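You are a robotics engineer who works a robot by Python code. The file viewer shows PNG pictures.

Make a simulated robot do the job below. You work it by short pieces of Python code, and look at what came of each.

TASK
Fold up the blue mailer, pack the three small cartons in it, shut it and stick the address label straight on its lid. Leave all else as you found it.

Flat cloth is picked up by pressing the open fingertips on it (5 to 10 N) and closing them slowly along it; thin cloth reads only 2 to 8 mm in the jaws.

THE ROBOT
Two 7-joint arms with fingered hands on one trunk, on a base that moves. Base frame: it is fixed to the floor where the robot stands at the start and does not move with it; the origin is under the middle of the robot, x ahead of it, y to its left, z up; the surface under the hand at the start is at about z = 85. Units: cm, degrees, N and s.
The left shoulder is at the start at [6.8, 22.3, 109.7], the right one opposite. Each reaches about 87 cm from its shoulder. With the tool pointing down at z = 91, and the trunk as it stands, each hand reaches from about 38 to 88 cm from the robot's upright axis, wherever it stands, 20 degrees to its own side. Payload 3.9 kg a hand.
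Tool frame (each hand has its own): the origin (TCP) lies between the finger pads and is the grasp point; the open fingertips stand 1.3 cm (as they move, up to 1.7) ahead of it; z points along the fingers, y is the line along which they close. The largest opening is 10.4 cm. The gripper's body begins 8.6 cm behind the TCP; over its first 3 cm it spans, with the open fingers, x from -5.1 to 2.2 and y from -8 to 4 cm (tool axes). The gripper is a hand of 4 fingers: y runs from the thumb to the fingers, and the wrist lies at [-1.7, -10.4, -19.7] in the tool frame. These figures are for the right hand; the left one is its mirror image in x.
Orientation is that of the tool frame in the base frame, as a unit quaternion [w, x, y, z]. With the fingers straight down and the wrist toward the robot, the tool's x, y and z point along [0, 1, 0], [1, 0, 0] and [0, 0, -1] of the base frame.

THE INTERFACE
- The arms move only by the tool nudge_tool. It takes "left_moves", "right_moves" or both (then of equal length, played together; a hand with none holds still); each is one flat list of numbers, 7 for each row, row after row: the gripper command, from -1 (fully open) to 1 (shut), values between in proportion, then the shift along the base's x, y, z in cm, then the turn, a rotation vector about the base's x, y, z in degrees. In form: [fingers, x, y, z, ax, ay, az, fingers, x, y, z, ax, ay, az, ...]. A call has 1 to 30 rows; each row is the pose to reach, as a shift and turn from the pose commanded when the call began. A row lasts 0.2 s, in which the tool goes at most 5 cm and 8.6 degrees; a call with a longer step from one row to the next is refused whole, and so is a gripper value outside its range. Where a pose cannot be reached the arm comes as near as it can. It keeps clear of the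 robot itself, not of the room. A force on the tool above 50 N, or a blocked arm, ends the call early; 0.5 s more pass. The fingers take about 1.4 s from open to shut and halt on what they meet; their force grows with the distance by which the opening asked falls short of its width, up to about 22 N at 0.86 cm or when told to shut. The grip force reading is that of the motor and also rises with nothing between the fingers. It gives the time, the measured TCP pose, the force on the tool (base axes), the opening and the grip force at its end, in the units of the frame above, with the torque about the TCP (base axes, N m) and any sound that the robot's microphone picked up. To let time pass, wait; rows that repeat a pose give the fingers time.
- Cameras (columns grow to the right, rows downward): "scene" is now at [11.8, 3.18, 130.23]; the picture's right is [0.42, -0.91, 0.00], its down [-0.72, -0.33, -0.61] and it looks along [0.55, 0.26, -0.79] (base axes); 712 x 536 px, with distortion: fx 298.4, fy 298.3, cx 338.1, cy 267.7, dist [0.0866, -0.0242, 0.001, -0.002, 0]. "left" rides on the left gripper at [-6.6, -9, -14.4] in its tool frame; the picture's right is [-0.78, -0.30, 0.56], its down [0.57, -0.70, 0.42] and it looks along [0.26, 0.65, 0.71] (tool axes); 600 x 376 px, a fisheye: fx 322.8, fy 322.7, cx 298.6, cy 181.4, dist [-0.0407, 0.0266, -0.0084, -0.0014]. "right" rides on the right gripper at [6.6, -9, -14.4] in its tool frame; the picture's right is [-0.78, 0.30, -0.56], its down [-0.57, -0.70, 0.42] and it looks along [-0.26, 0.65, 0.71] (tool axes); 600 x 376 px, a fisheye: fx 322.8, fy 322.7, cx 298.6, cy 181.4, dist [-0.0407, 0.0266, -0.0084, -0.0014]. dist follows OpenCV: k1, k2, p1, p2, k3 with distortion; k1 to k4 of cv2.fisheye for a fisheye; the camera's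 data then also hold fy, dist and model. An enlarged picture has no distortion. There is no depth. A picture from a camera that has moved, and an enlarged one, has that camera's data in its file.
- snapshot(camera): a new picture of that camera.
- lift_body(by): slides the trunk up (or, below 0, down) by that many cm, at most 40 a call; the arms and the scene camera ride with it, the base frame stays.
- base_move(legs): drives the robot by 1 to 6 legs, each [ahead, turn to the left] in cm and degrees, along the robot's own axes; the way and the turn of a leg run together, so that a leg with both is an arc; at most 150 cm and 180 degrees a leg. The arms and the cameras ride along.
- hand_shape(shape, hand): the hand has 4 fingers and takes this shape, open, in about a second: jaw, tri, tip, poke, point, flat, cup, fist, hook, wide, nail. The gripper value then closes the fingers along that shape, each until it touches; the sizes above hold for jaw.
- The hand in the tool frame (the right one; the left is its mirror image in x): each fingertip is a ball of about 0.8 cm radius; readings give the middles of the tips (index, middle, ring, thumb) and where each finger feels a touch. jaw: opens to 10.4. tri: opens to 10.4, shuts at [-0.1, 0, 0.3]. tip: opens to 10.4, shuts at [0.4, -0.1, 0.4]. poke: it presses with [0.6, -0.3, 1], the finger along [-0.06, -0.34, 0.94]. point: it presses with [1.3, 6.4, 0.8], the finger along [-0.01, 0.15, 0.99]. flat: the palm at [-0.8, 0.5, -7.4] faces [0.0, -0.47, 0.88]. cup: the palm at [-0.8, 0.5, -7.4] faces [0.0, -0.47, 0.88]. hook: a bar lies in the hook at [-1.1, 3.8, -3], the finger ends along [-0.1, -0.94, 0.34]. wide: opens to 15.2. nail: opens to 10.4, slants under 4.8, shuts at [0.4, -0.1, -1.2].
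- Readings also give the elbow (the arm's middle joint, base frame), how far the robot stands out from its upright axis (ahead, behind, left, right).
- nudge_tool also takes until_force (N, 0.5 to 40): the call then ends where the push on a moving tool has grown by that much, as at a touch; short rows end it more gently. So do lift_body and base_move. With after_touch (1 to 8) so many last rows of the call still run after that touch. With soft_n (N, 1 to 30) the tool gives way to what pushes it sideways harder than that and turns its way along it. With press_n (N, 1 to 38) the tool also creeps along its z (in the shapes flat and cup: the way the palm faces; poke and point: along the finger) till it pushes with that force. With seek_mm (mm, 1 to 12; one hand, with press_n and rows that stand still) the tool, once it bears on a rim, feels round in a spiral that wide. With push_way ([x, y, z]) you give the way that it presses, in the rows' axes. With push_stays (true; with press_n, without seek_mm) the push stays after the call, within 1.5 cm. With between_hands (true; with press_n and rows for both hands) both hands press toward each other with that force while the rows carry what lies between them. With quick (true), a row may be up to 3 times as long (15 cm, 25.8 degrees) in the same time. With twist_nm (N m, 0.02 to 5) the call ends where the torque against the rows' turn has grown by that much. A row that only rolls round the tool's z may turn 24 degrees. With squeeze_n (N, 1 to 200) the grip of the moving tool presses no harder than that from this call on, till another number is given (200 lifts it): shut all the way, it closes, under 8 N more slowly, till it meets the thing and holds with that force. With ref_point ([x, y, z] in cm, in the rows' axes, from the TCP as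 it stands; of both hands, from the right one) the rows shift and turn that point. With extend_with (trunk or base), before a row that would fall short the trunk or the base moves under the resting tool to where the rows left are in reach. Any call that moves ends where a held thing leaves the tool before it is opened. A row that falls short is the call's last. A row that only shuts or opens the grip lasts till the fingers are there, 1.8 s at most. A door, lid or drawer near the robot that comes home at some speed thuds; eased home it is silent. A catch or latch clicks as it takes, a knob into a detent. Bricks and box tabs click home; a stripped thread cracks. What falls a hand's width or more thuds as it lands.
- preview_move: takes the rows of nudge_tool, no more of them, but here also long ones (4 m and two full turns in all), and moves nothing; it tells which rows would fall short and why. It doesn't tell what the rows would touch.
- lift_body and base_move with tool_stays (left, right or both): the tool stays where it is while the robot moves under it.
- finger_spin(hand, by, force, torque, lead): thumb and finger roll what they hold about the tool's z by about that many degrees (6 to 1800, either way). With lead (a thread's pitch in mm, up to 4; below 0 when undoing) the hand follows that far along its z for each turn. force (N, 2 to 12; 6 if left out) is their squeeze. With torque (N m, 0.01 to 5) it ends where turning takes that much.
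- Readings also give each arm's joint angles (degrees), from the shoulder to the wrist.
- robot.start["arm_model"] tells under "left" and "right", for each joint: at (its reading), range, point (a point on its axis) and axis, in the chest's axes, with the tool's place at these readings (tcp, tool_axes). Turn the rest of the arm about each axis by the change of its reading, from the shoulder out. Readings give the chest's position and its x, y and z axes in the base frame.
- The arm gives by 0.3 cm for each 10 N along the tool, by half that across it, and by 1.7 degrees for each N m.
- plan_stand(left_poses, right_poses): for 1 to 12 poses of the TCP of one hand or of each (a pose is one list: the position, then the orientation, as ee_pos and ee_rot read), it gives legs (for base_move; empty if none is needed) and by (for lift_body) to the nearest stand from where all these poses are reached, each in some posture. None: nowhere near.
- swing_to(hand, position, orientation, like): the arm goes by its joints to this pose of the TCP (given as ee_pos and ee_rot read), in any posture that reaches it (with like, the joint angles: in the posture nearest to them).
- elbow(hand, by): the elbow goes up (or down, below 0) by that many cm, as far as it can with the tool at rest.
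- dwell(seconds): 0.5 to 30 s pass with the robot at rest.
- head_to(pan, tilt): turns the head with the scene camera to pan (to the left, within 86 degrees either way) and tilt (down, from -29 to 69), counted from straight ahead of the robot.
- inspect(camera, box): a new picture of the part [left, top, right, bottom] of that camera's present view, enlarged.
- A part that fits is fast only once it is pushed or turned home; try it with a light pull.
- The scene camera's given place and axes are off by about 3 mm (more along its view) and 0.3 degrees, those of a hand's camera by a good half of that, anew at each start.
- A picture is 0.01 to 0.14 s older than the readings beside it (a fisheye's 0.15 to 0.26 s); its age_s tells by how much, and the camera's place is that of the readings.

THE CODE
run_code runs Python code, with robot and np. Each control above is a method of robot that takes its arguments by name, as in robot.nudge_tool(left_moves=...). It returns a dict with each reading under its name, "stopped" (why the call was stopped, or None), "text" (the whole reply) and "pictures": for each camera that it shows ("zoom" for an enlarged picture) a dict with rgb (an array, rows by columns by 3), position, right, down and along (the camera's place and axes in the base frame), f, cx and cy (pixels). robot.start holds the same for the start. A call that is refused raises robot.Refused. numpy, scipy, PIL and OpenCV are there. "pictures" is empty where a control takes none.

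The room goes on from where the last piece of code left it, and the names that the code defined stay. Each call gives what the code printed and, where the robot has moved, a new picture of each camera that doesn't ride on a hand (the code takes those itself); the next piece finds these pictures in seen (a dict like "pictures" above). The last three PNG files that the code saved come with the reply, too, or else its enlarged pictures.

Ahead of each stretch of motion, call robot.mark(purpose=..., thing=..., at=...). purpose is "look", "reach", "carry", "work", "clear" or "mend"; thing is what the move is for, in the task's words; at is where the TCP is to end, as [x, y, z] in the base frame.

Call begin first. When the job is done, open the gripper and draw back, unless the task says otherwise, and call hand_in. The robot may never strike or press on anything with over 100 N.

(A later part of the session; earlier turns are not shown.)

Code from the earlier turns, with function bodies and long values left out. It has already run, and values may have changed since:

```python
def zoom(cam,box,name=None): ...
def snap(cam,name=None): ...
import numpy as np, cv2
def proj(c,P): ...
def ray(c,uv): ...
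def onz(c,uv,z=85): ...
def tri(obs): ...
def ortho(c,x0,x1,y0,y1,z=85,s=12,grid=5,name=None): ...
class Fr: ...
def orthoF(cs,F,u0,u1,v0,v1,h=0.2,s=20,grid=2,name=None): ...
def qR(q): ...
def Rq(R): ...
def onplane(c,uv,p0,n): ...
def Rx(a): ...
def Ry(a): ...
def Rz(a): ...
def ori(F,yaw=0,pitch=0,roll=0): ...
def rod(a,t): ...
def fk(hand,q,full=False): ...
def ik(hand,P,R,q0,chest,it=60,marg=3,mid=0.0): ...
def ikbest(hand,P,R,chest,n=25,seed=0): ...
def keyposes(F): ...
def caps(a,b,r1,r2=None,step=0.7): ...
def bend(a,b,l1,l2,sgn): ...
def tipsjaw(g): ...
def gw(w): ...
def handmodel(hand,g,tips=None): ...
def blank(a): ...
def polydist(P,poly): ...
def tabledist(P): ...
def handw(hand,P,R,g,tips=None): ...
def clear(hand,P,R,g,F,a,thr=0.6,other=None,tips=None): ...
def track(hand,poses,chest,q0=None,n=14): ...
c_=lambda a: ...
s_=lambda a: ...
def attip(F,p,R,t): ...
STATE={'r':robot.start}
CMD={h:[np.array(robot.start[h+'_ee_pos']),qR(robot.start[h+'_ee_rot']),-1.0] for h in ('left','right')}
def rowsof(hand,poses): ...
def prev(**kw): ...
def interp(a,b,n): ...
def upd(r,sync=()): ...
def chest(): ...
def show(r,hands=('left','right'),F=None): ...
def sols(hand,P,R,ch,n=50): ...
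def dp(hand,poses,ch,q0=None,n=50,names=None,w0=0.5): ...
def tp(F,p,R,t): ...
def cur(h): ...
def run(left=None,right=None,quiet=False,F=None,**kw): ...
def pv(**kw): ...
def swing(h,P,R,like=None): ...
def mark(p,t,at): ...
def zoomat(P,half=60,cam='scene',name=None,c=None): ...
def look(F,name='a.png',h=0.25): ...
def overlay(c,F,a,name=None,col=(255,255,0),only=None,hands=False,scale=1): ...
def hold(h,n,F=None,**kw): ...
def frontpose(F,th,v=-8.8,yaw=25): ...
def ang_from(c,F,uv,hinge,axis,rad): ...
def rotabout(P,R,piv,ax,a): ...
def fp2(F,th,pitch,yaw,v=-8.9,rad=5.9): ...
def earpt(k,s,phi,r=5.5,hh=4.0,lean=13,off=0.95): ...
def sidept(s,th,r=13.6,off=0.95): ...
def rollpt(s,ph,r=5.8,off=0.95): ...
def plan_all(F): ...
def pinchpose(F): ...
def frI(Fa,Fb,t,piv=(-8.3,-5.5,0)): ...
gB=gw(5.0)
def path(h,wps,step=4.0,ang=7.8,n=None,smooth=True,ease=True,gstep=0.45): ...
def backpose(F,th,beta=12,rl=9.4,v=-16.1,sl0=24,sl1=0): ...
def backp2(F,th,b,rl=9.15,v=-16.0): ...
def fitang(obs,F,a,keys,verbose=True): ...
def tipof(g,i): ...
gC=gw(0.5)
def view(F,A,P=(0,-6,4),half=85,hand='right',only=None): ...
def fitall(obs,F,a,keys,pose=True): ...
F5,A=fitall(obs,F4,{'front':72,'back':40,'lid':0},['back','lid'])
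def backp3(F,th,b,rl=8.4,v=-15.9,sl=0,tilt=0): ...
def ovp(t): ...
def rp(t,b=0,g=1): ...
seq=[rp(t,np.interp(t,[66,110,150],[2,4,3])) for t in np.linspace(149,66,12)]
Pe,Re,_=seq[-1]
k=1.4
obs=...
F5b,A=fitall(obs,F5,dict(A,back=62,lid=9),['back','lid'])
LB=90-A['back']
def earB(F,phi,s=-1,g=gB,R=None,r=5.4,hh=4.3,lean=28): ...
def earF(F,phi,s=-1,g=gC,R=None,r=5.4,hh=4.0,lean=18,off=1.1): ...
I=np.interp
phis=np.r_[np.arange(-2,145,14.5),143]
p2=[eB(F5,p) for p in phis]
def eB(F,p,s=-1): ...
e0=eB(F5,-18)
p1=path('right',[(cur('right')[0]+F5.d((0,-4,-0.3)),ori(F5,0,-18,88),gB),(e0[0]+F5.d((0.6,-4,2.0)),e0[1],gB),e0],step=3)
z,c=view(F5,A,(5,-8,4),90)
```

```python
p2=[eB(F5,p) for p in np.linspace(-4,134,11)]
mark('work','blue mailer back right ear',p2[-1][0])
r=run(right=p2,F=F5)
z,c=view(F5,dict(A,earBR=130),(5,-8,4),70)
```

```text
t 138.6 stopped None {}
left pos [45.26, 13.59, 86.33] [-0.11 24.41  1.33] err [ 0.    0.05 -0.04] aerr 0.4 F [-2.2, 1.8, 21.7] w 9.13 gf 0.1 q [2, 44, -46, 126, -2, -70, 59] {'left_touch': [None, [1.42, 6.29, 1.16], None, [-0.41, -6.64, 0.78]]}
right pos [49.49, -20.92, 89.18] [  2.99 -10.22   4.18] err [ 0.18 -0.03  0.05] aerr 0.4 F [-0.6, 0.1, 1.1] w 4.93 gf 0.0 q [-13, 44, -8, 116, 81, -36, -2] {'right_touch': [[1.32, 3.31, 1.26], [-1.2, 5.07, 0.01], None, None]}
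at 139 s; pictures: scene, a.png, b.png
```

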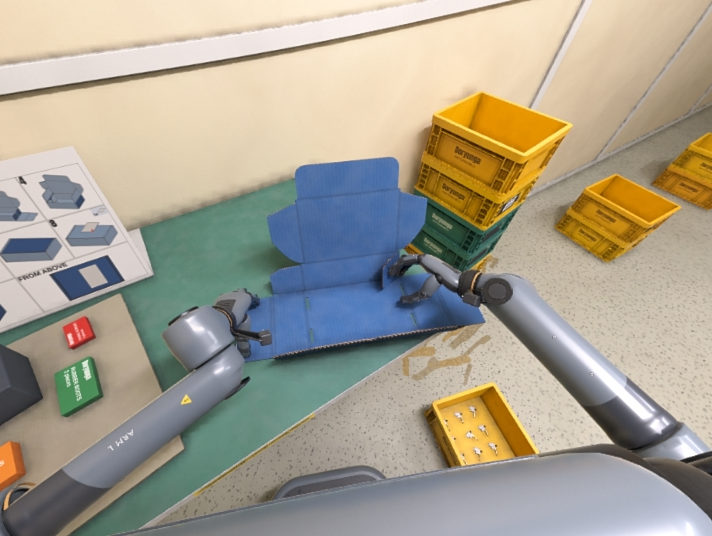

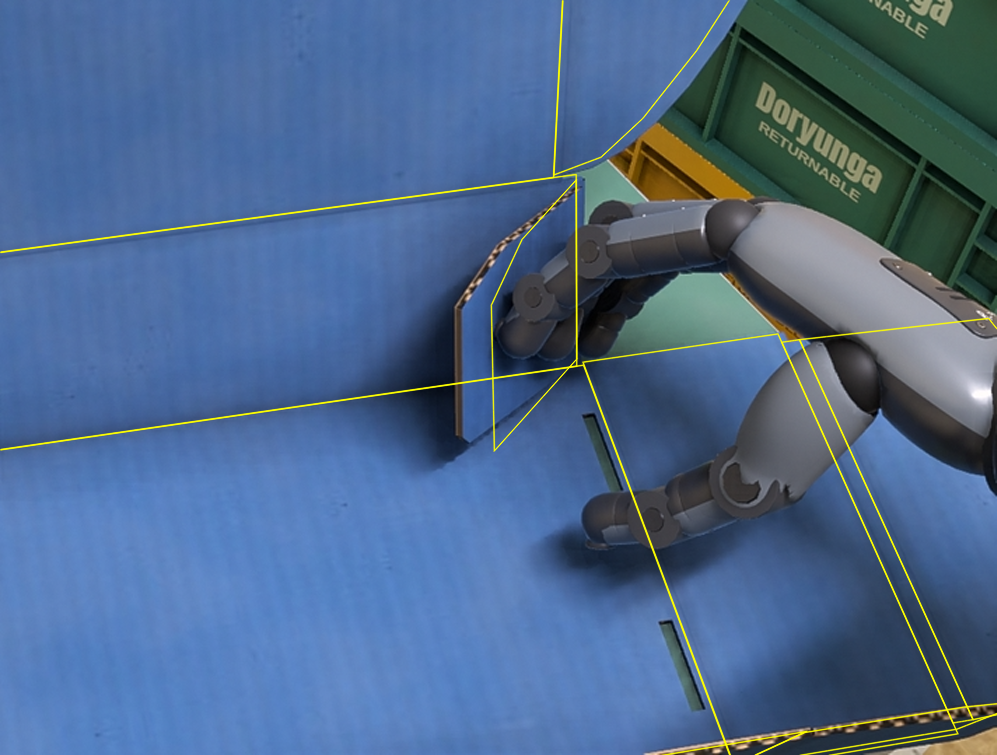

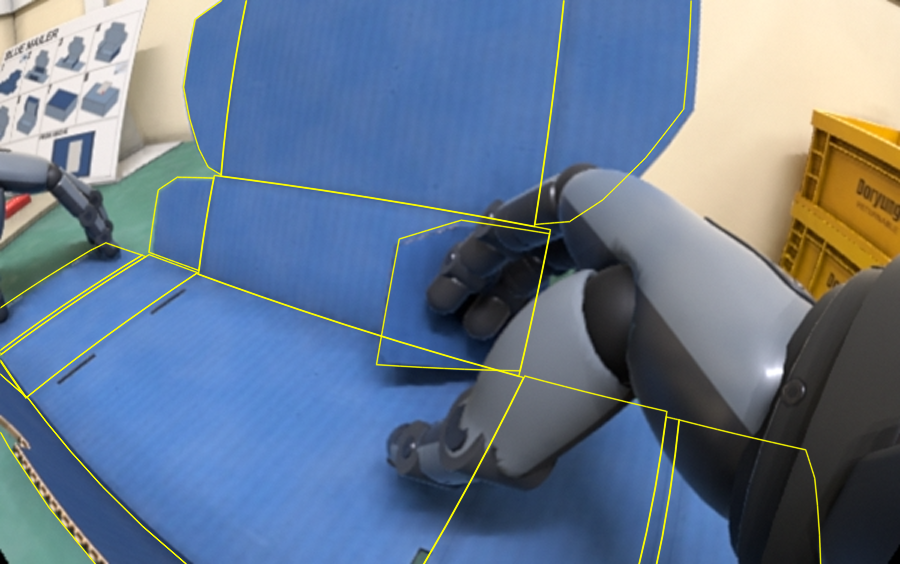

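```python
print(r['right_fingertips'])
def fe(z,pts,F,A,keys): return fitall([(z,(u/1.4,v/1.4),n,q) for (u,v),n,q in pts],F,A,keys,pose=False)[1]
A1=fe(z,[((459,305),'earBR',(13.4,-19.4)),((460,436),'earBR',(8.5,-19.4)),((498,244),'earBR',(14.65,-16.8)),((582,180),'back',(15.15,-11.95))],F5,dict(A,earBR=135),['earBR','back'])
p2=[eB(F5,p) for p in (142,149)]
r=run(right=p2+[p2[-1]]*2,F=F5)
z,c=view(F5,dict(A,earBR=150),(5,-8,4),70)
```

```text
[[1.06, 3.21, 0.37], [-1.06, 3.32, 0.42], [-3.24, 3.32, 0.11], [0.0, -3.45, 0.27]]
F [ 46.17 -10.81] 1.87 {'earBR': np.float64(140.0), 'back': np.float64(64.1)} res [-1, 1, -1, 2, 2, -1, -2, -2]
t 142.3 stopped None {}
left pos [45.25, 13.58, 86.33] [-0.12 24.4   1.33] err [-0.01  0.04 -0.04] aerr 0.3 F [-1.6, 1.4, 21.8] w 9.13 gf 0.0 q [2, 44, -46, 126, -2, -70, 59] {'left_mean force': [-1.84, 2.07, 21.83], 'left_touch': [None, [1.41, 6.28, 1.19], None, [-0.37, -6.6, 0.77]]}
right pos [50.33, -20.03, 88.71] [ 3.86 -9.36  3.71] err [ 0.11 -0.19  0.16] aerr 0.6 F [-0.6, -1.0, 2.0] w 4.99 gf 0.1 q [-11, 43, -10, 115, 80, -34, -4] {'right_mean force': [-0.78, -1.61, 1.6], 'right_touch': [None, None, [-3.7, 3.57, 0.52], None]}
at 143 s; pictures: scene, a.png, b.png
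```

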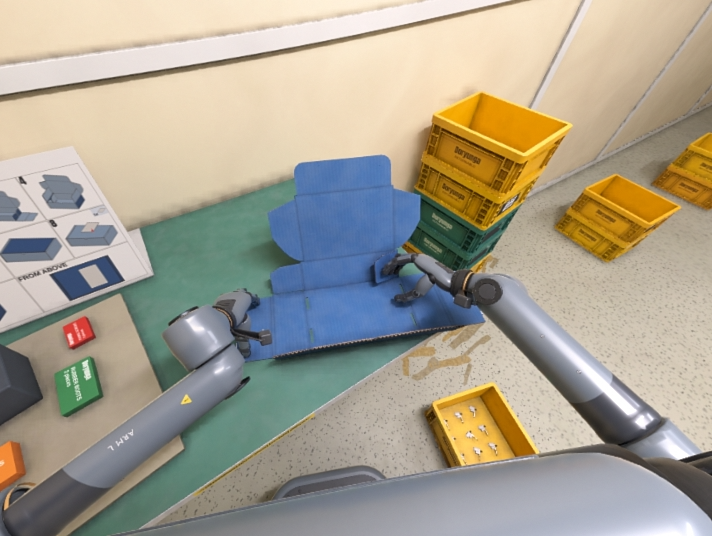

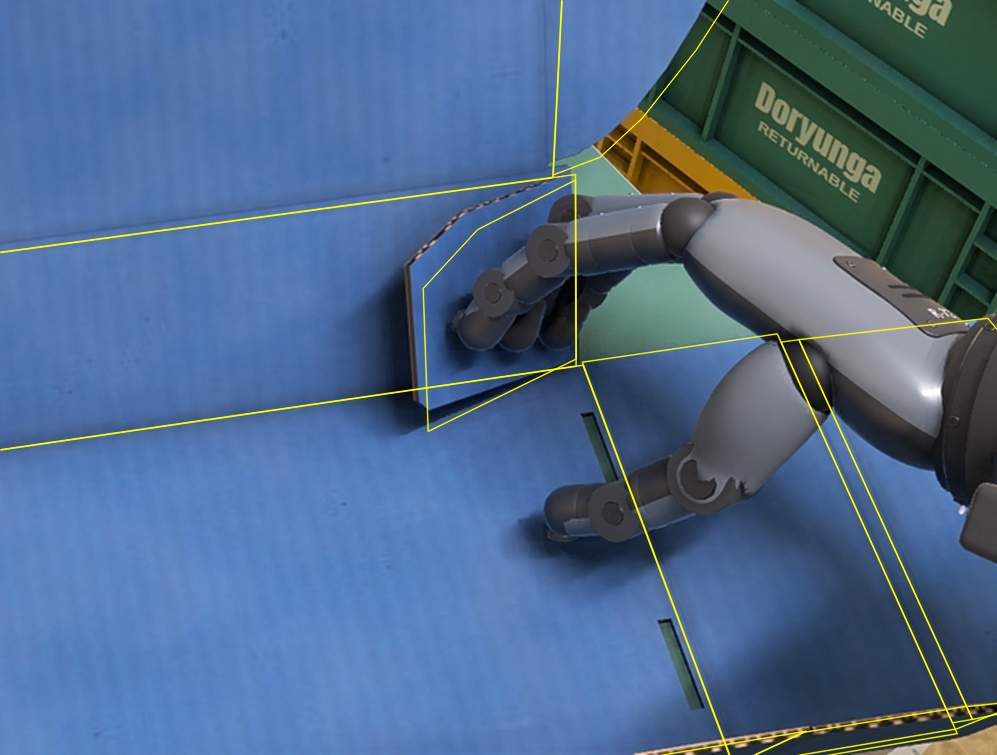

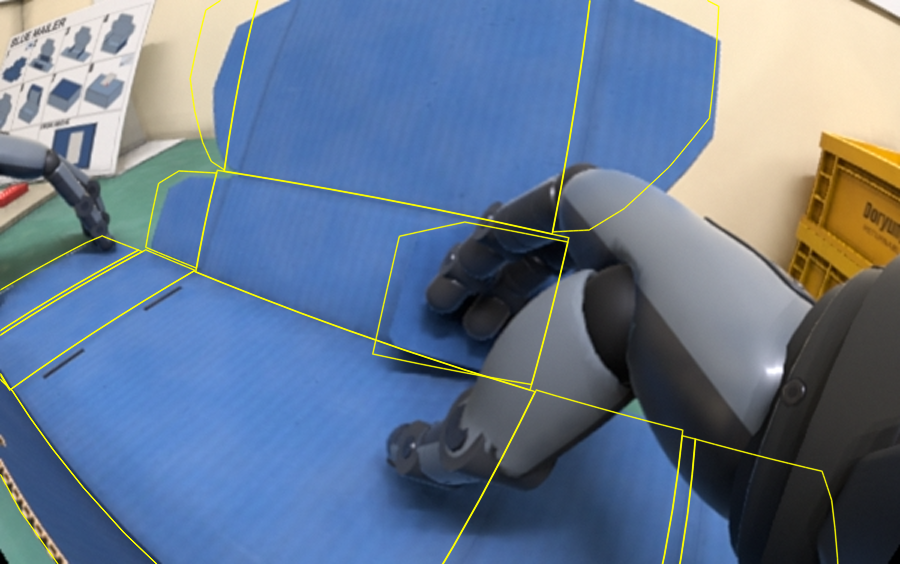

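```python
A1=fe(z,[((408,264),'earBR',(13.4,-19.4)),((414,400),'earBR',(8.5,-19.4)),((458,213),'earBR',(14.65,-16.8)),((556,178),'back',(15.15,-11.95))],F5,dict(A,earBR=150),['earBR','back'])
pk=[eB(F5,p) for p in (138,122,106,90)]
sv=CMD['right'];CMD['right']=list(pk[-1])
pk+=path('right',[(pk[-1][0]+F5.d((-1,-3,0.5)),pk[-1][1],gB),(F5.w((-3,-21.5,6.5)),ori(F5,5,10,45),0.5)],step=3,ease=False)
CMD['right']=sv
mark('reach','blue mailer front right ear',pk[-1][0])
r=run(right=pk,F=F5)
z,c=view(F5,dict(A,earBR=85),(2,-8,4),70)
```

```text
F [ 46.17 -10.81] 1.87 {'earBR': np.float64(154.0), 'back': np.float64(53.4)} res [-2, -1, 1, 2, 2, -2, 6, -9]
t 144.9 stopped None {}
left pos [45.26, 13.58, 86.33] [-0.11 24.4   1.33] err [ 0.    0.04 -0.04] aerr 0.3 F [-3.3, 1.6, 22.1] w 9.13 gf 0.1 q [2, 44, -46, 126, -2, -70, 59] {'left_touch': [None, [1.44, 6.25, 1.21], None, [-0.42, -6.68, 0.74]]}
right pos [43.94, -32.54, 91.6] [ -2.94 -21.65   6.6 ] err [ 0.07 -0.15  0.1 ] aerr 0.6 F [0.9, 0.2, 0.2] w 3.0 gf 0.1 q [-24, 48, 13, 113, 103, -52, -12] {}
at 145 s; pictures: scene, a.png, b.png
```

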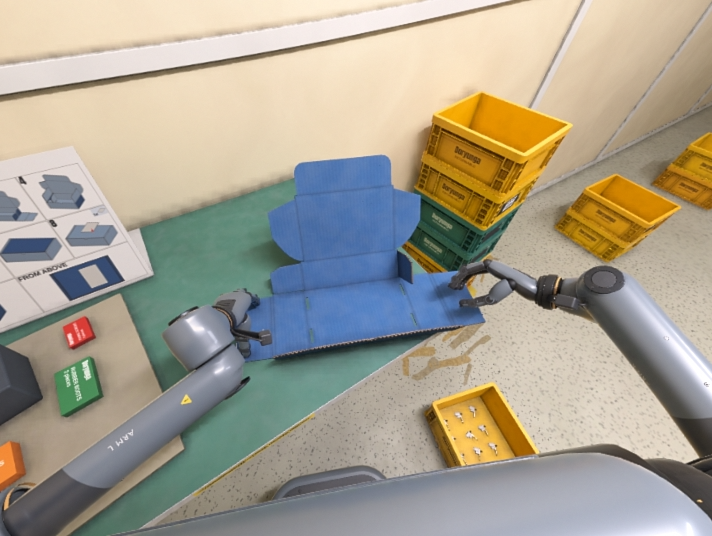

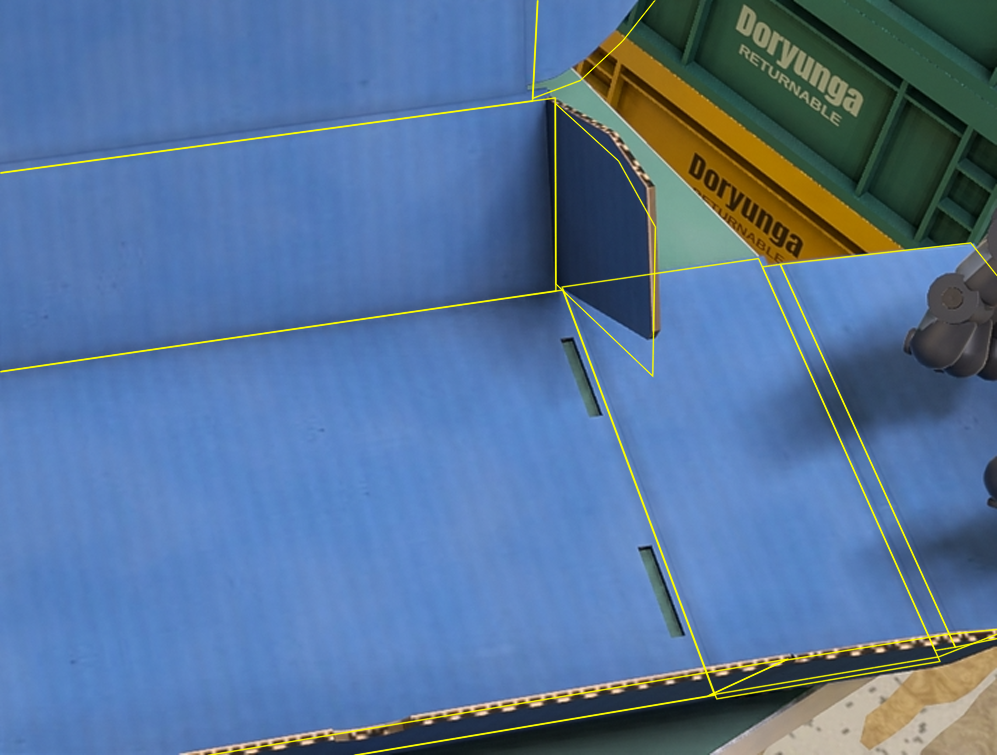

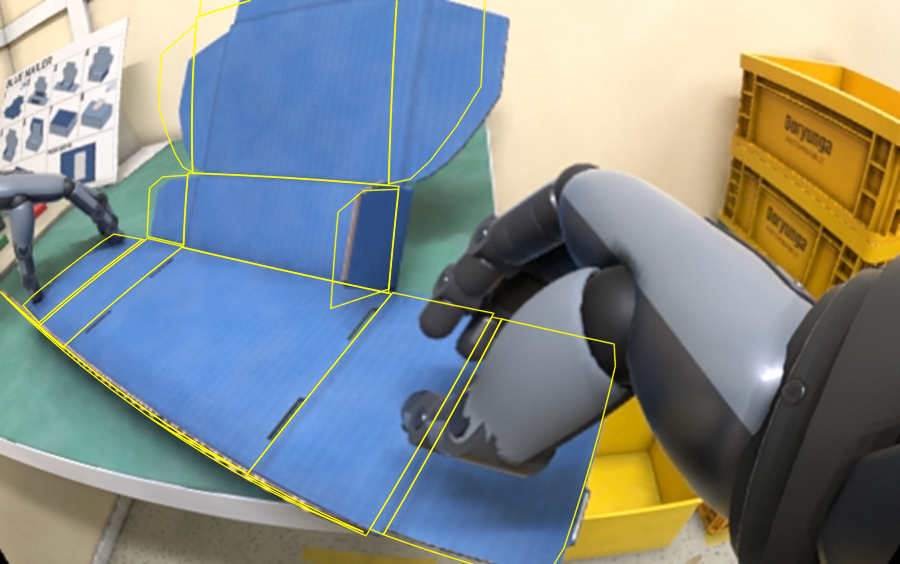

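```python
obs=[(z,(u/1.4,v/1.4),n,q) for (u,v),n,q in [((652,187),'earBR',(13.4,-19.4)),((657,332),'earBR',(8.5,-19.4)),((612,132),'earBR',(14.65,-16.8)),((553,97),'back',(15.15,-11.95))]]
obs+=[(c,(u/1.5,v/1.5),n,q) for (u,v),n,q in [((356,190),'earBR',(13.4,-19.4)),((344,277),'earBR',(8.5,-19.4)),((411,184),'back',(15.15,-11.95)),((509,18),'flapR',(27.6,-17.4)),((188,61),'flapL',(27.6,17.4))]]
_,A=fitall(obs,F5,dict(A,earBR=84),['earBR','back','lid'],pose=False)
def eF(F,p,s=-1,lean=18):
    g=gw(I(p,[60,100,140],[4.5,5.6,3.7]))
    return earF(F,p,s,g=g,R=ori(F,-s*I(p,[0,90],[12,0]),I(p,[0,80,140],[22,8,0]),-s*I(p,[0,140],[42,30])),hh=I(p,[0,140],[4.3,3.6]),lean=I(p,[-20,15,70,140],[lean,lean-3,lean-1,lean]),off=I(p,[0,80],[1.3,0.95]))
f0=eF(F5,-26)
p3=path('right',[(F5.w((-10,-22.5,5.5)),ori(F5,10,18,43),gw(4.2)),(f0[0]+F5.d((-0.3,-2.5,0.6)),f0[1],f0[2]),f0],step=3)
phis=np.linspace(-12,140,12);p4=[eF(F5,p) for p in phis]
for p in p3: print(np.round(F5.l(p[0]),1),clear('right',*p,F5,A,thr=0.8))
for ph,p in zip(phis,p4): print(round(ph),np.round(F5.l(p[0]),1),clear('right',*p,F5,dict(A,earFR=max(ph,0)),thr=0.9))
pv(right=p3+p4)
```

```text
F [ 46.17 -10.81] 1.87 {'earBR': np.float64(82.8), 'back': np.float64(53.2), 'lid': np.float64(3.9)} res [1, -2, 1, 0, 0, -1, -6, -6, -2, 2, -4, 4, -4, 2, -4, 2, 1, 0]
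[ -5.1 -22.1   6.4] []
[ -8.4 -22.5   5.9] []
[-11.6 -22.3   4.9] []
[-14.8 -21.    3. ] []
[-15.2 -19.4   2. ] []
[-15.  -17.7   1.6] ['earFR/middleP 0.5']
-12 [-13.8 -18.4   2. ] ['earFR/middleM -0.1']
2 [-12.6 -18.8   2.5] ['earFR/indexM -0.7', 'spineR/ring 0.9', 'innerR/ring 0.9']
16 [-11.2 -18.9   2.9] ['earFR/indexM -0.5']
29 [-10.  -18.5   3.4] ['earFR/indexM -0.2']
43 [ -8.9 -17.9   3.8] ['earFR/indexM 0.1']
57 [ -8.  -16.9   4.2] ['earFR/index 0.1']
71 [ -7.5 -15.7   4.5] ['earFR/index 0.1']
85 [ -7.2 -14.4   4.7] ['earFR/index 0.0']
99 [ -7.3 -13.1   4.8] ['earFR/index 0.1']
112 [ -7.1 -11.8   4.9] ['front/thumbM 0.1', 'earFR/index 0.1']
126 [ -7.2 -10.5   4.8] ['front/thumbM -0.3', 'earFR/thumbM -0.2']
140 [-7.6 -9.4  4.7] ['front/thumbM -0.2', 'earFR/index 0.0']
right 18 ['every row is in reach']
at 147 s; pictures: scene
```

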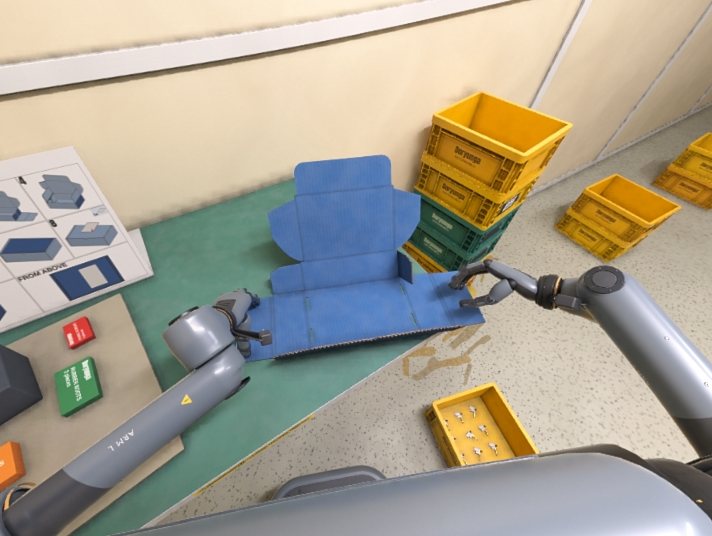

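```python
def eF(F,p,s=-1,lean=18):
    g=gw(I(p,[60,100,120,140],[4.5,6.2,5.8,4.3]))
    return earF(F,p,s,g=g,R=ori(F,-s*I(p,[0,90],[12,0]),I(p,[0,80,140],[22,10,7]),-s*I(p,[0,140],[42,30])),hh=I(p,[0,140],[4.6,3.8]),lean=I(p,[-20,15,70,140],[lean,lean-3,lean-1,lean]),off=I(p,[0,80],[1.3,0.95]))
f0=eF(F5,-30)
p3=path('right',[(F5.w((-10,-22.5,5.5)),ori(F5,10,18,43),gw(4.2)),(f0[0]+F5.d((-0.3,-2.5,0.6)),f0[1],f0[2]),f0],step=3)
phis=np.linspace(-16,140,12);p4=[eF(F5,p) for p in phis]
for ph,p in list(zip(phis,p4))[7:]: print(round(ph),clear('right',*p,F5,dict(A,earFR=max(ph,0)),thr=0.9))
mark('reach','blue mailer front right ear',f0[0])
r=run(right=p3,quiet=True)
mark('work','blue mailer front right ear',p4[-1][0])
if not r['stopped']: r=run(right=p4,F=F5)
z,c=view(F5,dict(A,earFR=140),(-3,-8,4),70)
```

```text
83 ['earFR/index 0.0']
97 ['earFR/index 0.1']
112 ['earFR/index 0.1']
126 ['front/thumbM 0.8', 'earFR/index 0.1']
140 ['front/thumbM 0.7', 'earFR/index 0.0']
t 152.5 stopped None {}
left pos [45.27, 13.57, 86.34] [-0.1  24.39  1.34] err [ 0.01  0.03 -0.03] aerr 0.2 F [-2.7, 1.6, 22.4] w 9.08 gf 0.1 q [2, 44, -46, 126, -2, -70, 59] {'left_touch': [None, [1.41, 6.27, 1.19], None, [-0.36, -6.69, 0.82]]}
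right pos [38.64, -20.53, 89.59] [-7.84 -9.47  4.59] err [ 0.08 -0.08  0.07] aerr 0.3 F [0.5, -0.9, 0.0] w 4.27 gf 0.1 q [-36, 34, -7, 139, 39, -45, 22] {'right_touch': [[1.27, 2.45, 0.71], None, None, None]}
at 153 s; pictures: scene, a.png, b.png
```

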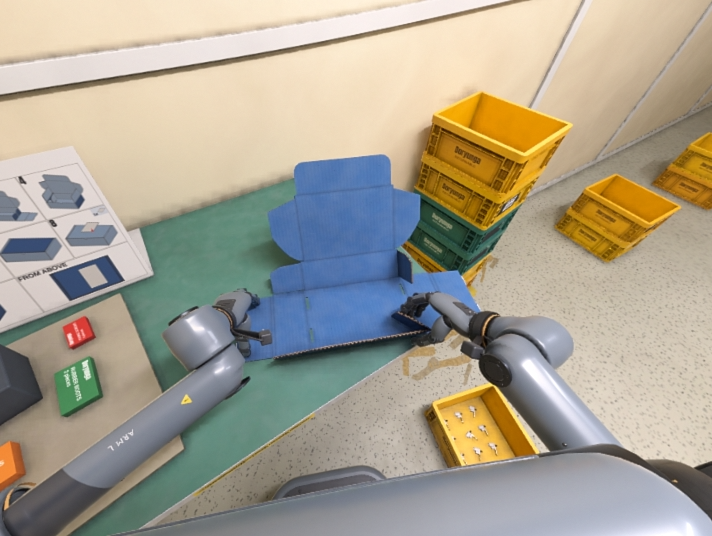

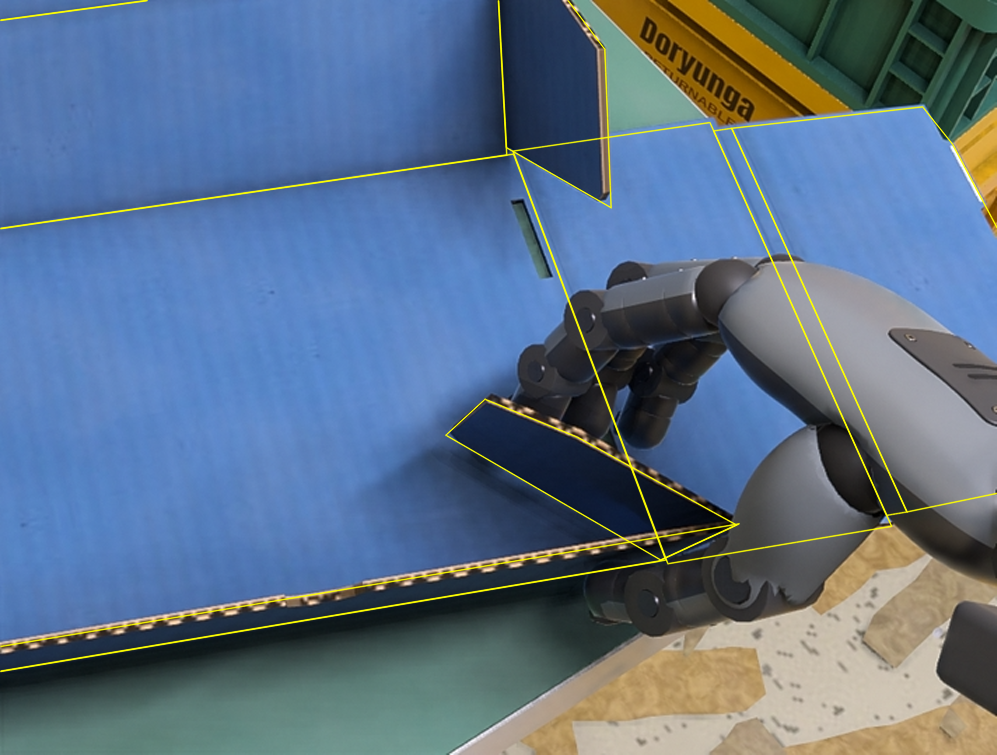

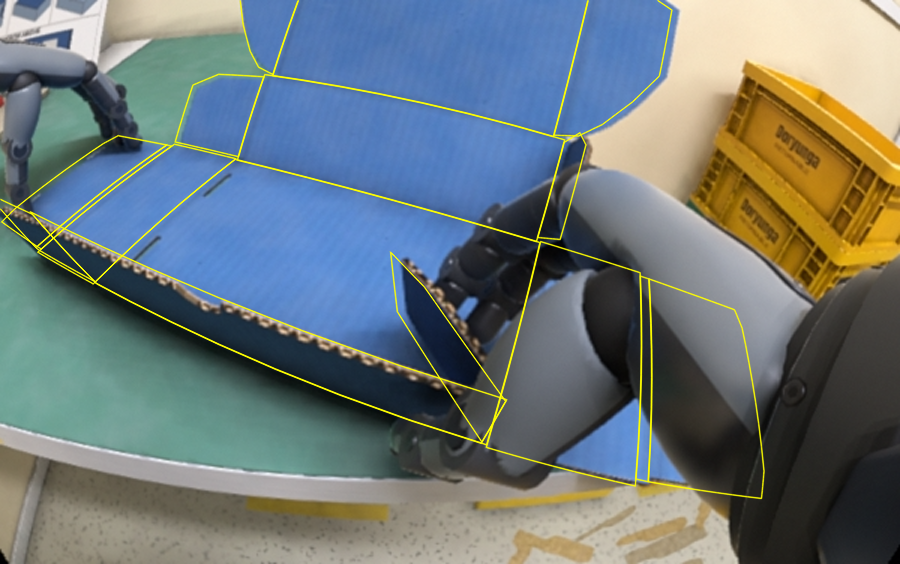

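```python
def earpinch(F,lean,roll,v=-12.1,s=-1):
    p=earpt(1,s,90,r=5.5,hh=4.0,lean=lean,off=0);p[1]=v;R=ori(F,-s*90,0,-s*roll)
    return F.w(p)-R@np.array([0,0,.35]),R
Pp,Rp=earpinch(F5,37,8,v=-12.5)
P_,R_,g_=cur('right')
pk=[(P_,R_,gw(3.0))]+[eF(F5,p) for p in (128,112,96)]
sv=CMD['right'];CMD['right']=list(pk[-1])
pk+=path('right',[(pk[-1][0]+F5.d((0.5,-3.2,2.5)),ori(F5,12,10,33),gw(6)),(F5.w((-2,-16,12)),ori(F5,45,8,22),gw(5.5)),(Pp-Rp[:,2]*5.5+F5.d((-1,0,0)),ori(F5,86,0,8),gw(5)),(Pp,Rp,gw(4.5))],step=3)
CMD['right']=sv
A['earFR']=80
for p in pk[3:]: print(np.round(F5.l(p[0]),1),clear('right',*p,F5,A,thr=0.9))
pull=[(*earpinch(F5,l,I(l,[0,37],[-18,8]),v=I(l,[0,37],[-12.0,-12.5])),1) for l in (34,28,21,14,8,3,0)]
print(clear('right',*pull[-1],F5,dict(A,back=90,earBR=90,lid=9),thr=1.5))
pv(right=pk+pull)
```

```text
[ -7.5 -13.3   4.7] ['earFR/indexM -0.9']
[ -7.4 -15.1   5.8] ['earFR/index -0.2']
[ -7.  -16.5   7.4] ['earFR/index 0.8']
[ -6.1 -16.5   8.9] []
[ -4.9 -16.4  10.3] []
[ -3.5 -16.2  11.4] []
[ -2.1 -16.   12. ] []
[ -0.6 -15.6  12.1] []
[  1.2 -14.8  12.2] []
[  3.  -13.9  12.3] []
[  4.5 -13.1  12.4] []
[  5.5 -12.6  12.4] []
[  5.8 -12.5  11.7] []
[  5.9 -12.5   8.8] []
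[  5.9 -12.5   7. ] []
['earBR/index -0.1']
right 25 ['every row is in reach']
at 155 s; pictures: scene
```

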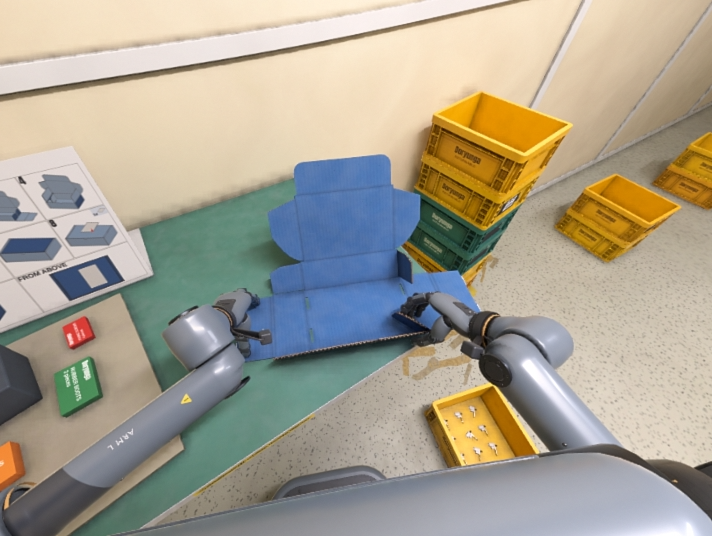

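```python
mark('reach','blue mailer back right ear',Pp)
r=run(right=pk,F=F5)
z,c=view(F5,A,(0,-8,4),80)
```

```text
t 159.8 stopped None {}
left pos [45.3, 13.57, 86.34] [-0.07 24.39  1.34] err [ 0.04  0.03 -0.03] aerr 0.2 F [-0.6, 1.5, 19.3] w 9.08 gf 0.1 q [2, 44, -46, 126, -2, -70, 59] {'left_touch': [None, [1.34, 6.3, 1.19], None, [-0.35, -6.58, 0.74]]}
right pos [52.68, -23.28, 92.17] [  6.1  -12.68   7.17] err [ 0.17 -0.17  0.22] aerr 0.4 F [0.2, 0.3, 0.0] w 4.46 gf 0.1 q [31, 50, -26, 91, 94, -88, -60] {}
at 161 s; pictures: scene, a.png, b.png
```

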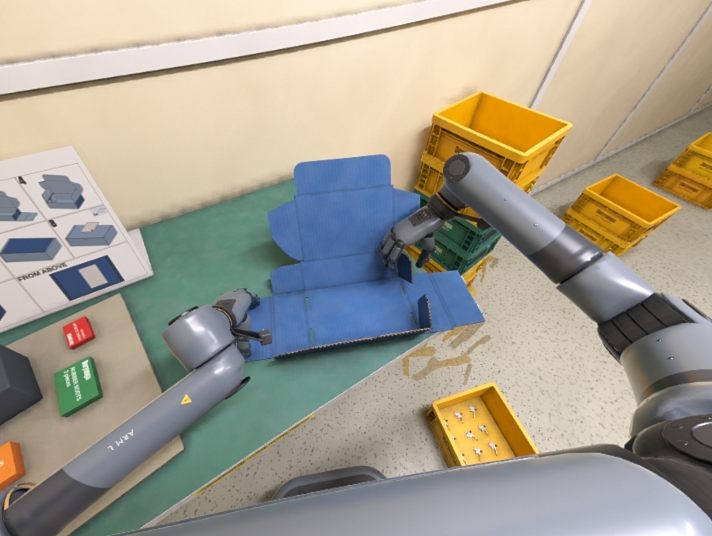

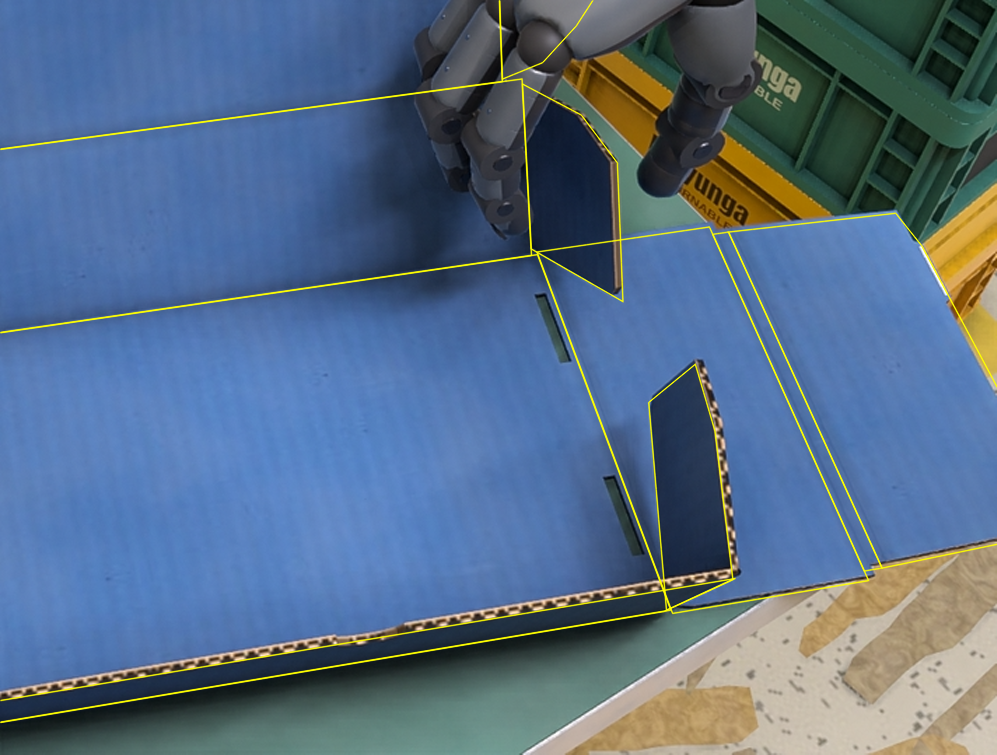

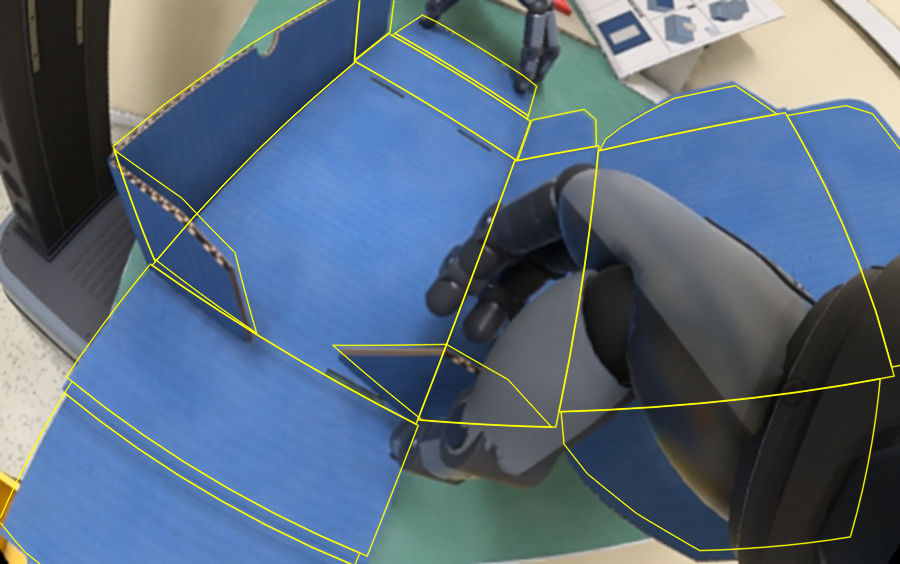

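```python
mark('work','blue mailer back wall',pull[-1][0])
r=run(right=[(Pp,Rp,0.6),(Pp,Rp,1)],squeeze_n=14,quiet=True);print(r.get('right_touch'))
pull=[(*earpinch(F5,l,I(l,[0,37],[-20,8]),v=I(l,[0,37],[-11.8,-12.5])),1) for l in (34,28,21,14,8,3,0,-1.5)]
r=run(right=pull,F=F5)
A.update(back=91,earBR=91,lid=7,front=74,earFR=79)
z,c=view(F5,A,(0,0,4),110)
```

```text
[[0.81, -0.07, 0.27], [-1.15, 0.07, 0.39], [-2.95, 0.26, 0.12], [0.04, -0.2, 0.22]]
t 165.2 stopped None {}
left pos [45.3, 13.56, 86.32] [-0.07 24.38  1.32] err [ 0.04  0.02 -0.05] aerr 0.4 F [-2.0, 0.4, 20.9] w 9.06 gf 0.1 q [2, 44, -46, 126, -2, -70, 59] {'left_touch': [None, [1.37, 6.29, 1.14], None, [-0.4, -6.53, 0.83]]}
right pos [48.81, -22.7, 89.55] [  2.25 -11.97   4.55] err [ 0.11 -0.17  0.27] aerr 0.7 F [0.7, -0.3, 2.8] w 0.0 gf 13.7 q [3, 58, -18, 119, 80, -60, -69] {'right_touch': [[0.82, 0.16, 0.3], [-1.16, -0.08, 0.36], [-2.94, -0.14, 0.09], [-0.16, -0.31, 0.19]]}
at 166 s; pictures: scene, a.png, b.png
```

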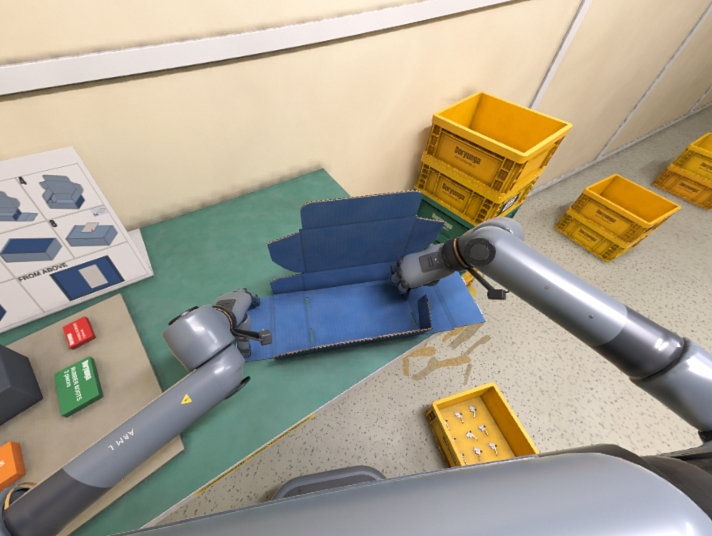

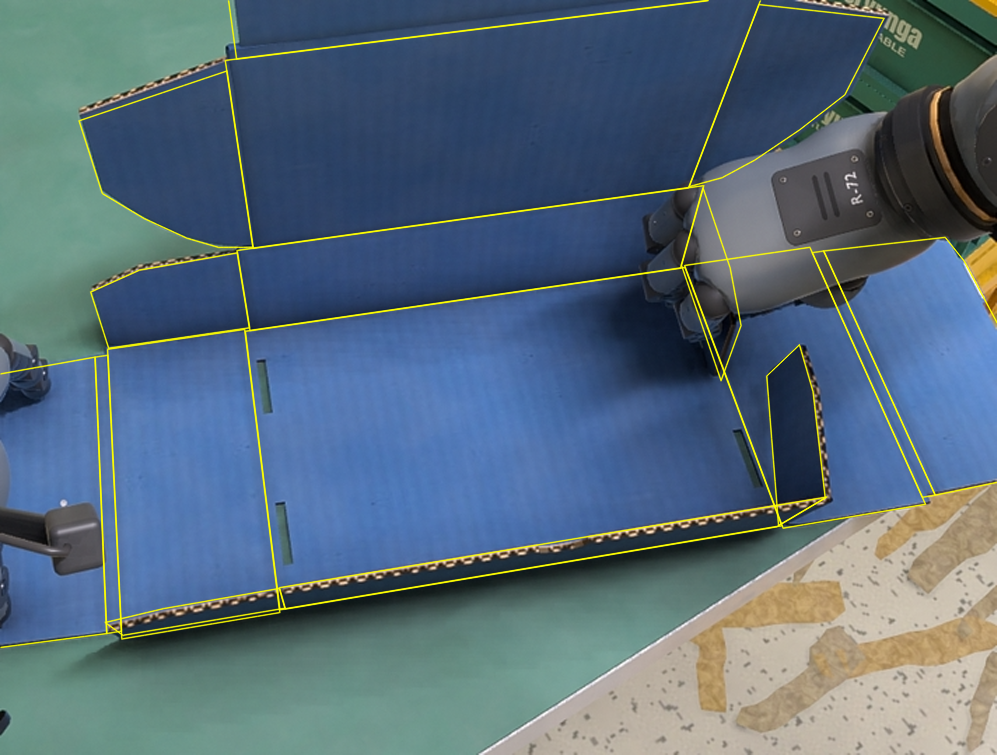

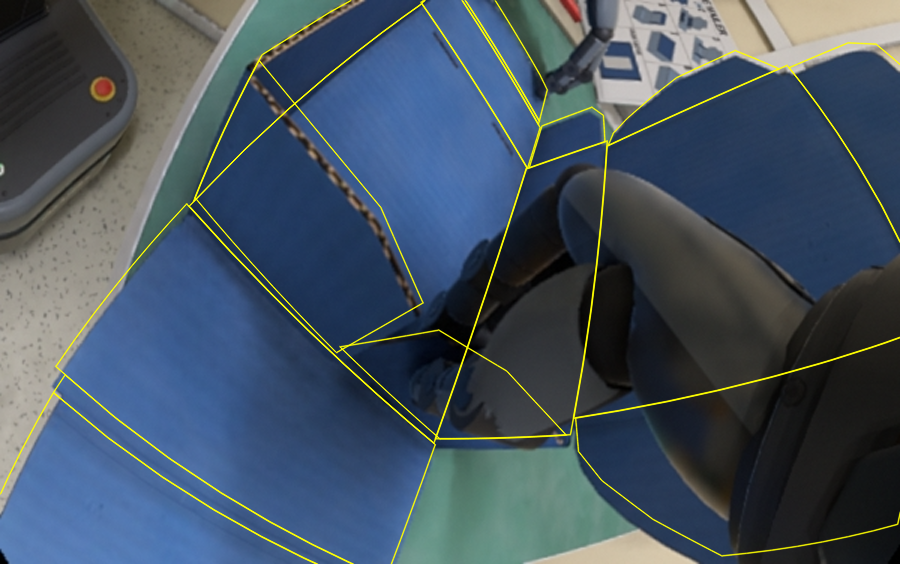

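```python
r=hold('right',8,F5)
A.update(back=90.5,lid=4,earBR=91)
def eBL(F,p):
    return earB(F,p,1,g=gw(4.5),R=ori(F,I(p,[60,145],[0,-15]),I(p,[0,60,145],[-8,5,28]),-I(p,[0,145],[55,40])),hh=I(p,[-18,60,140],[5.2,4.7,4.4]),lean=0,off=0.95) if False else \
           (lambda R:(attip(F,earpt(1,1,p,r=5.4,hh=I(p,[-18,60,140],[5.2,4.8,4.5]),lean=0),R,tipof(gw(4.5),0)*[-1,1,1]),R,gw(4.5)))(ori(F,I(p,[60,145],[0,-15]),I(p,[0,60,145],[-5,5,28]),-I(p,[0,145],[55,40])))
upd(STATE['r'],('left',));OR=handw('right',*cur('right'))
e0=eBL(F5,-20)
q1=path('left',[(cur('left')[0]+F5.d((0.5,0.5,2.2)),ori(F5,-4,1,-8),-0.7),(e0[0]+F5.d((-0.5,5.5,1.2)),ori(F5,0,-4,-45),e0[2]),(e0[0]+F5.d((0,3,0.5)),e0[1],e0[2]),e0],step=3)
phis=np.linspace(-6,138,11);q2=[eBL(F5,p) for p in phis]
for p in q1: print(np.round(F5.l(p[0]),1),clear('left',*p,F5,A,thr=0.9))
for ph,p in zip(phis,q2): print(round(ph),np.round(F5.l(p[0]),1),clear('left',*p,F5,dict(A,earBL=max(ph,0)),thr=0.9,other=OR))
sv=CMD['left'];CMD['left']=list(eBL(F5,92))
f0=eF(F5,-30,1,lean=17)
q3=[eBL(F5,p) for p in (124,108,92)]+path('left',[(CMD['left'][0]+F5.d((-1,3.2,0.6)),CMD['left'][1],gw(4.5)),(F5.w((-4,21.7,6.3)),ori(F5,-7,14,-45),gw(4.2)),(F5.w((-10,22.5,5.5)),ori(F5,-10,18,-43),gw(4.2)),(f0[0]+F5.d((-0.3,2.5,1.2)),f0[1],f0[2]),(f0[0]+[0,0,0.8],f0[1],f0[2])],step=3)
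CMD['left']=sv
phis2=np.linspace(-16,142,12);q4=[eF(F5,p,1,lean=17) for p in phis2];q4=[(p[0]+[0,0,I(ph,[-16,60],[0.8,0])],p[1],p[2]) for p,ph in zip(q4,phis2)]
A2=dict(A,earBL=80)
for p in q3[3:]: print(np.round(F5.l(p[0]),1),clear('left',*p,F5,A2,thr=0.9))
for ph,p in zip(phis2,q4): print(round(ph),np.round(F5.l(p[0]),1),clear('left',*p,F5,dict(A2,earFL=max(ph,0)),thr=0.9,other=OR))
pv(left=q1+q2+q3+q4)
```

```text
t 168.7 stopped None {}
left pos [45.28, 13.57, 86.35] [-0.09 24.39  1.35] err [ 0.02  0.03 -0.02] aerr 0.4 F [0.3, 1.8, 21.6] w 9.1 gf 0.1 q [2, 44, -46, 126, -2, -70, 59] {'left_mean force': [-0.45, 0.27, 20.91], 'left_touch': [None, [1.42, 6.23, 1.23], None, [-0.37, -6.66, 0.82]]}
right pos [48.8, -22.56, 89.41] [  2.24 -11.83   4.41] err [0. 0. 0.] aerr 0.0 F [-0.8, -1.3, 5.8] w 0.0 gf 13.5 q [3, 58, -18, 119, 80, -60, -70] {'right_mean force': [-0.84, -0.15, 4.82], 'right_touch': [[0.87, 0.11, 0.34], [-1.08, 0.0, 0.26], [-2.9, -0.18, 0.02], [0.0, -0.22, 0.36]]}
[ 0.2 24.8  3. ] []
[ 1.1 24.8  4.2] []
[ 2.6 24.6  5.1] []
[ 4.4 24.2  5.7] []
[ 6.  23.7  6.1] []
[ 7.1 23.   6.2] []
[ 7.5 21.2  5.7] []
[ 7.6 19.   5.2] []
[ 7.6 17.5  5. ] []
-6 [ 6.3 18.   5. ] ['earBL/ring 0.5']
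8 [ 5.  18.3  4.8] ['earBL/index 0.1']
23 [ 3.6 18.1  4.6] ['earBL/index 0.1']
37 [ 2.4 17.7  4.5] ['earBL/index 0.1']
52 [ 1.3 16.9  4.3] ['earBL/index 0.1']
66 [ 0.4 15.9  4.1] ['earBL/index 0.1']
80 [-0.1 14.9  3.9] ['earBL/index 0.1']
95 [-0.3 13.6  3.6] ['earBL/index 0.0']
109 [-0.1 12.4  3.4] ['earBL/index 0.0']
124 [ 0.4 11.2  3.2] ['floor/thumb 0.9', 'earBL/index 0.0']
138 [ 1.3 10.1  3. ] ['floor/thumb 0.5', 'earBL/index 0.0', 'table/thumb 0.7']
[-0.8 15.7  4. ] ['earBL/index 0.6']
[-1.9 18.6  4.8] []
[-3.4 21.3  6.2] []
[-5.7 22.1  6.2] []
[-9.1 22.5  5.7] []
[-12.3  22.2   4.8] ['earFL/index 0.7']
[-15.2  20.7   3.5] []
[-15.6  19.    2.9] ['table/thumb 0.8']
[-15.3  17.4   2.7] ['earFL/ringM 0.7', 'table/thumb 0.6']
-16 [-14.2  18.2   3.1] ['earFL/middleM 0.1']
-2 [-12.9  18.8   3.3] ['earFL/middleM -0.7']
13 [-11.5  18.9   3.6] ['earFL/middleM -0.3']
27 [-10.2  18.6   3.9] ['earFL/indexM -0.2']
41 [-9.  18.   4.1] ['earFL/indexM 0.1']
56 [-8.1 17.   4.3] ['earFL/index 0.1']
70 [-7.5 15.8  4.5] ['earFL/index 0.1']
85 [-7.4 14.4  4.7] ['earFL/index 0.1']
99 [-7.5 13.1  4.7] ['earFL/index 0.0']
113 [-7.5 11.7  4.6] ['earFL/index 0.0']
128 [-7.7 10.4  4.6] ['earFL/index 0.0']
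142 [-8.   9.2  4.4] ['earFL/index -0.0']
left 30 ['every row is in reach']
at 169 s; pictures: scene
```

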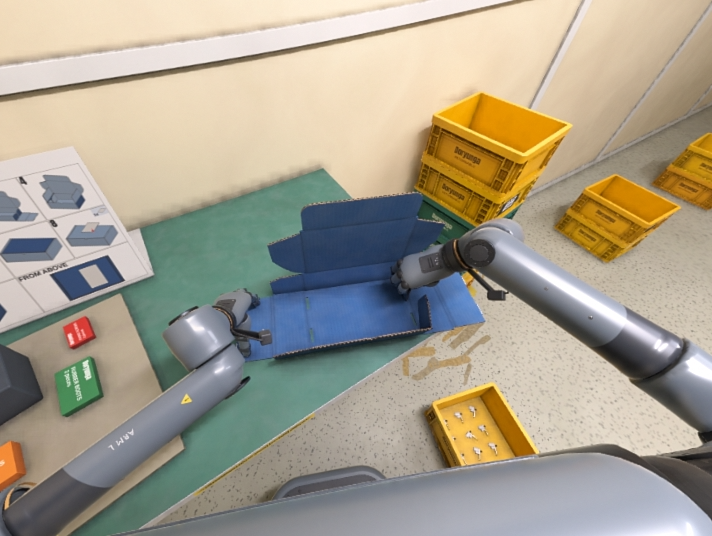

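```python
def eBL(F,p):
    R=ori(F,I(p,[60,145],[0,-15]),I(p,[0,60,145],[-5,5,24]),-I(p,[0,145],[55,40]))
    return attip(F,earpt(1,1,p,r=5.3,hh=I(p,[-18,60,140],[5.3,4.9,4.9]),lean=0),R,tipof(gw(4.5),0)*[-1,1,1]),R,gw(4.5)
e0=eBL(F5,-22)
q1=path('left',[(cur('left')[0]+F5.d((0.5,0.5,2.4)),ori(F5,-4,1,-8),-0.7),(e0[0]+F5.d((-0.5,5.5,1.2)),ori(F5,0,-4,-45),e0[2]),(e0[0]+F5.d((0,3,0.5)),e0[1],e0[2]),e0],step=3)
q2=[eBL(F5,p) for p in np.linspace(-8,140,11)]
mark('reach','blue mailer back left ear',e0[0])
r=run(left=q1,F=F5);print(r['left_elbow'])
mark('work','blue mailer back left ear',q2[-1][0])
if not r['stopped'] and np.linalg.norm(np.array(r['left_ee_pos'])-e0[0])<0.7 and np.linalg.norm(r['left_contact_force'])<2.5:
    r=run(left=q2,F=F5)
z,c=view(F5,dict(A,earBL=140),(0,6,4),90,hand='left')
```

```text
t 172.2 stopped None {}
left pos [53.28, 6.95, 88.8] [ 7.69 17.51  3.8 ] err [-0.01  0.19 -1.32] aerr 1.0 F [-0.2, -0.1, 0.0] w 4.47 gf 0.1 q [4, 37, -30, 111, 51, -36, 51] {}
right pos [48.77, -22.57, 89.31] [  2.21 -11.84   4.31] err [-0.03 -0.01 -0.1 ] aerr 0.3 F [-3.1, -0.8, 9.0] w 0.0 gf 14.0 q [3, 58, -18, 119, 80, -60, -70] {'right_touch': [[0.8, 0.13, 0.24], [-1.12, 0.01, 0.32], [-2.95, -0.21, -0.04], [-0.11, -0.22, 0.34]]}
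[11.53, 38.2, 101.84]
at 172 s; pictures: scene, a.png, b.png
```

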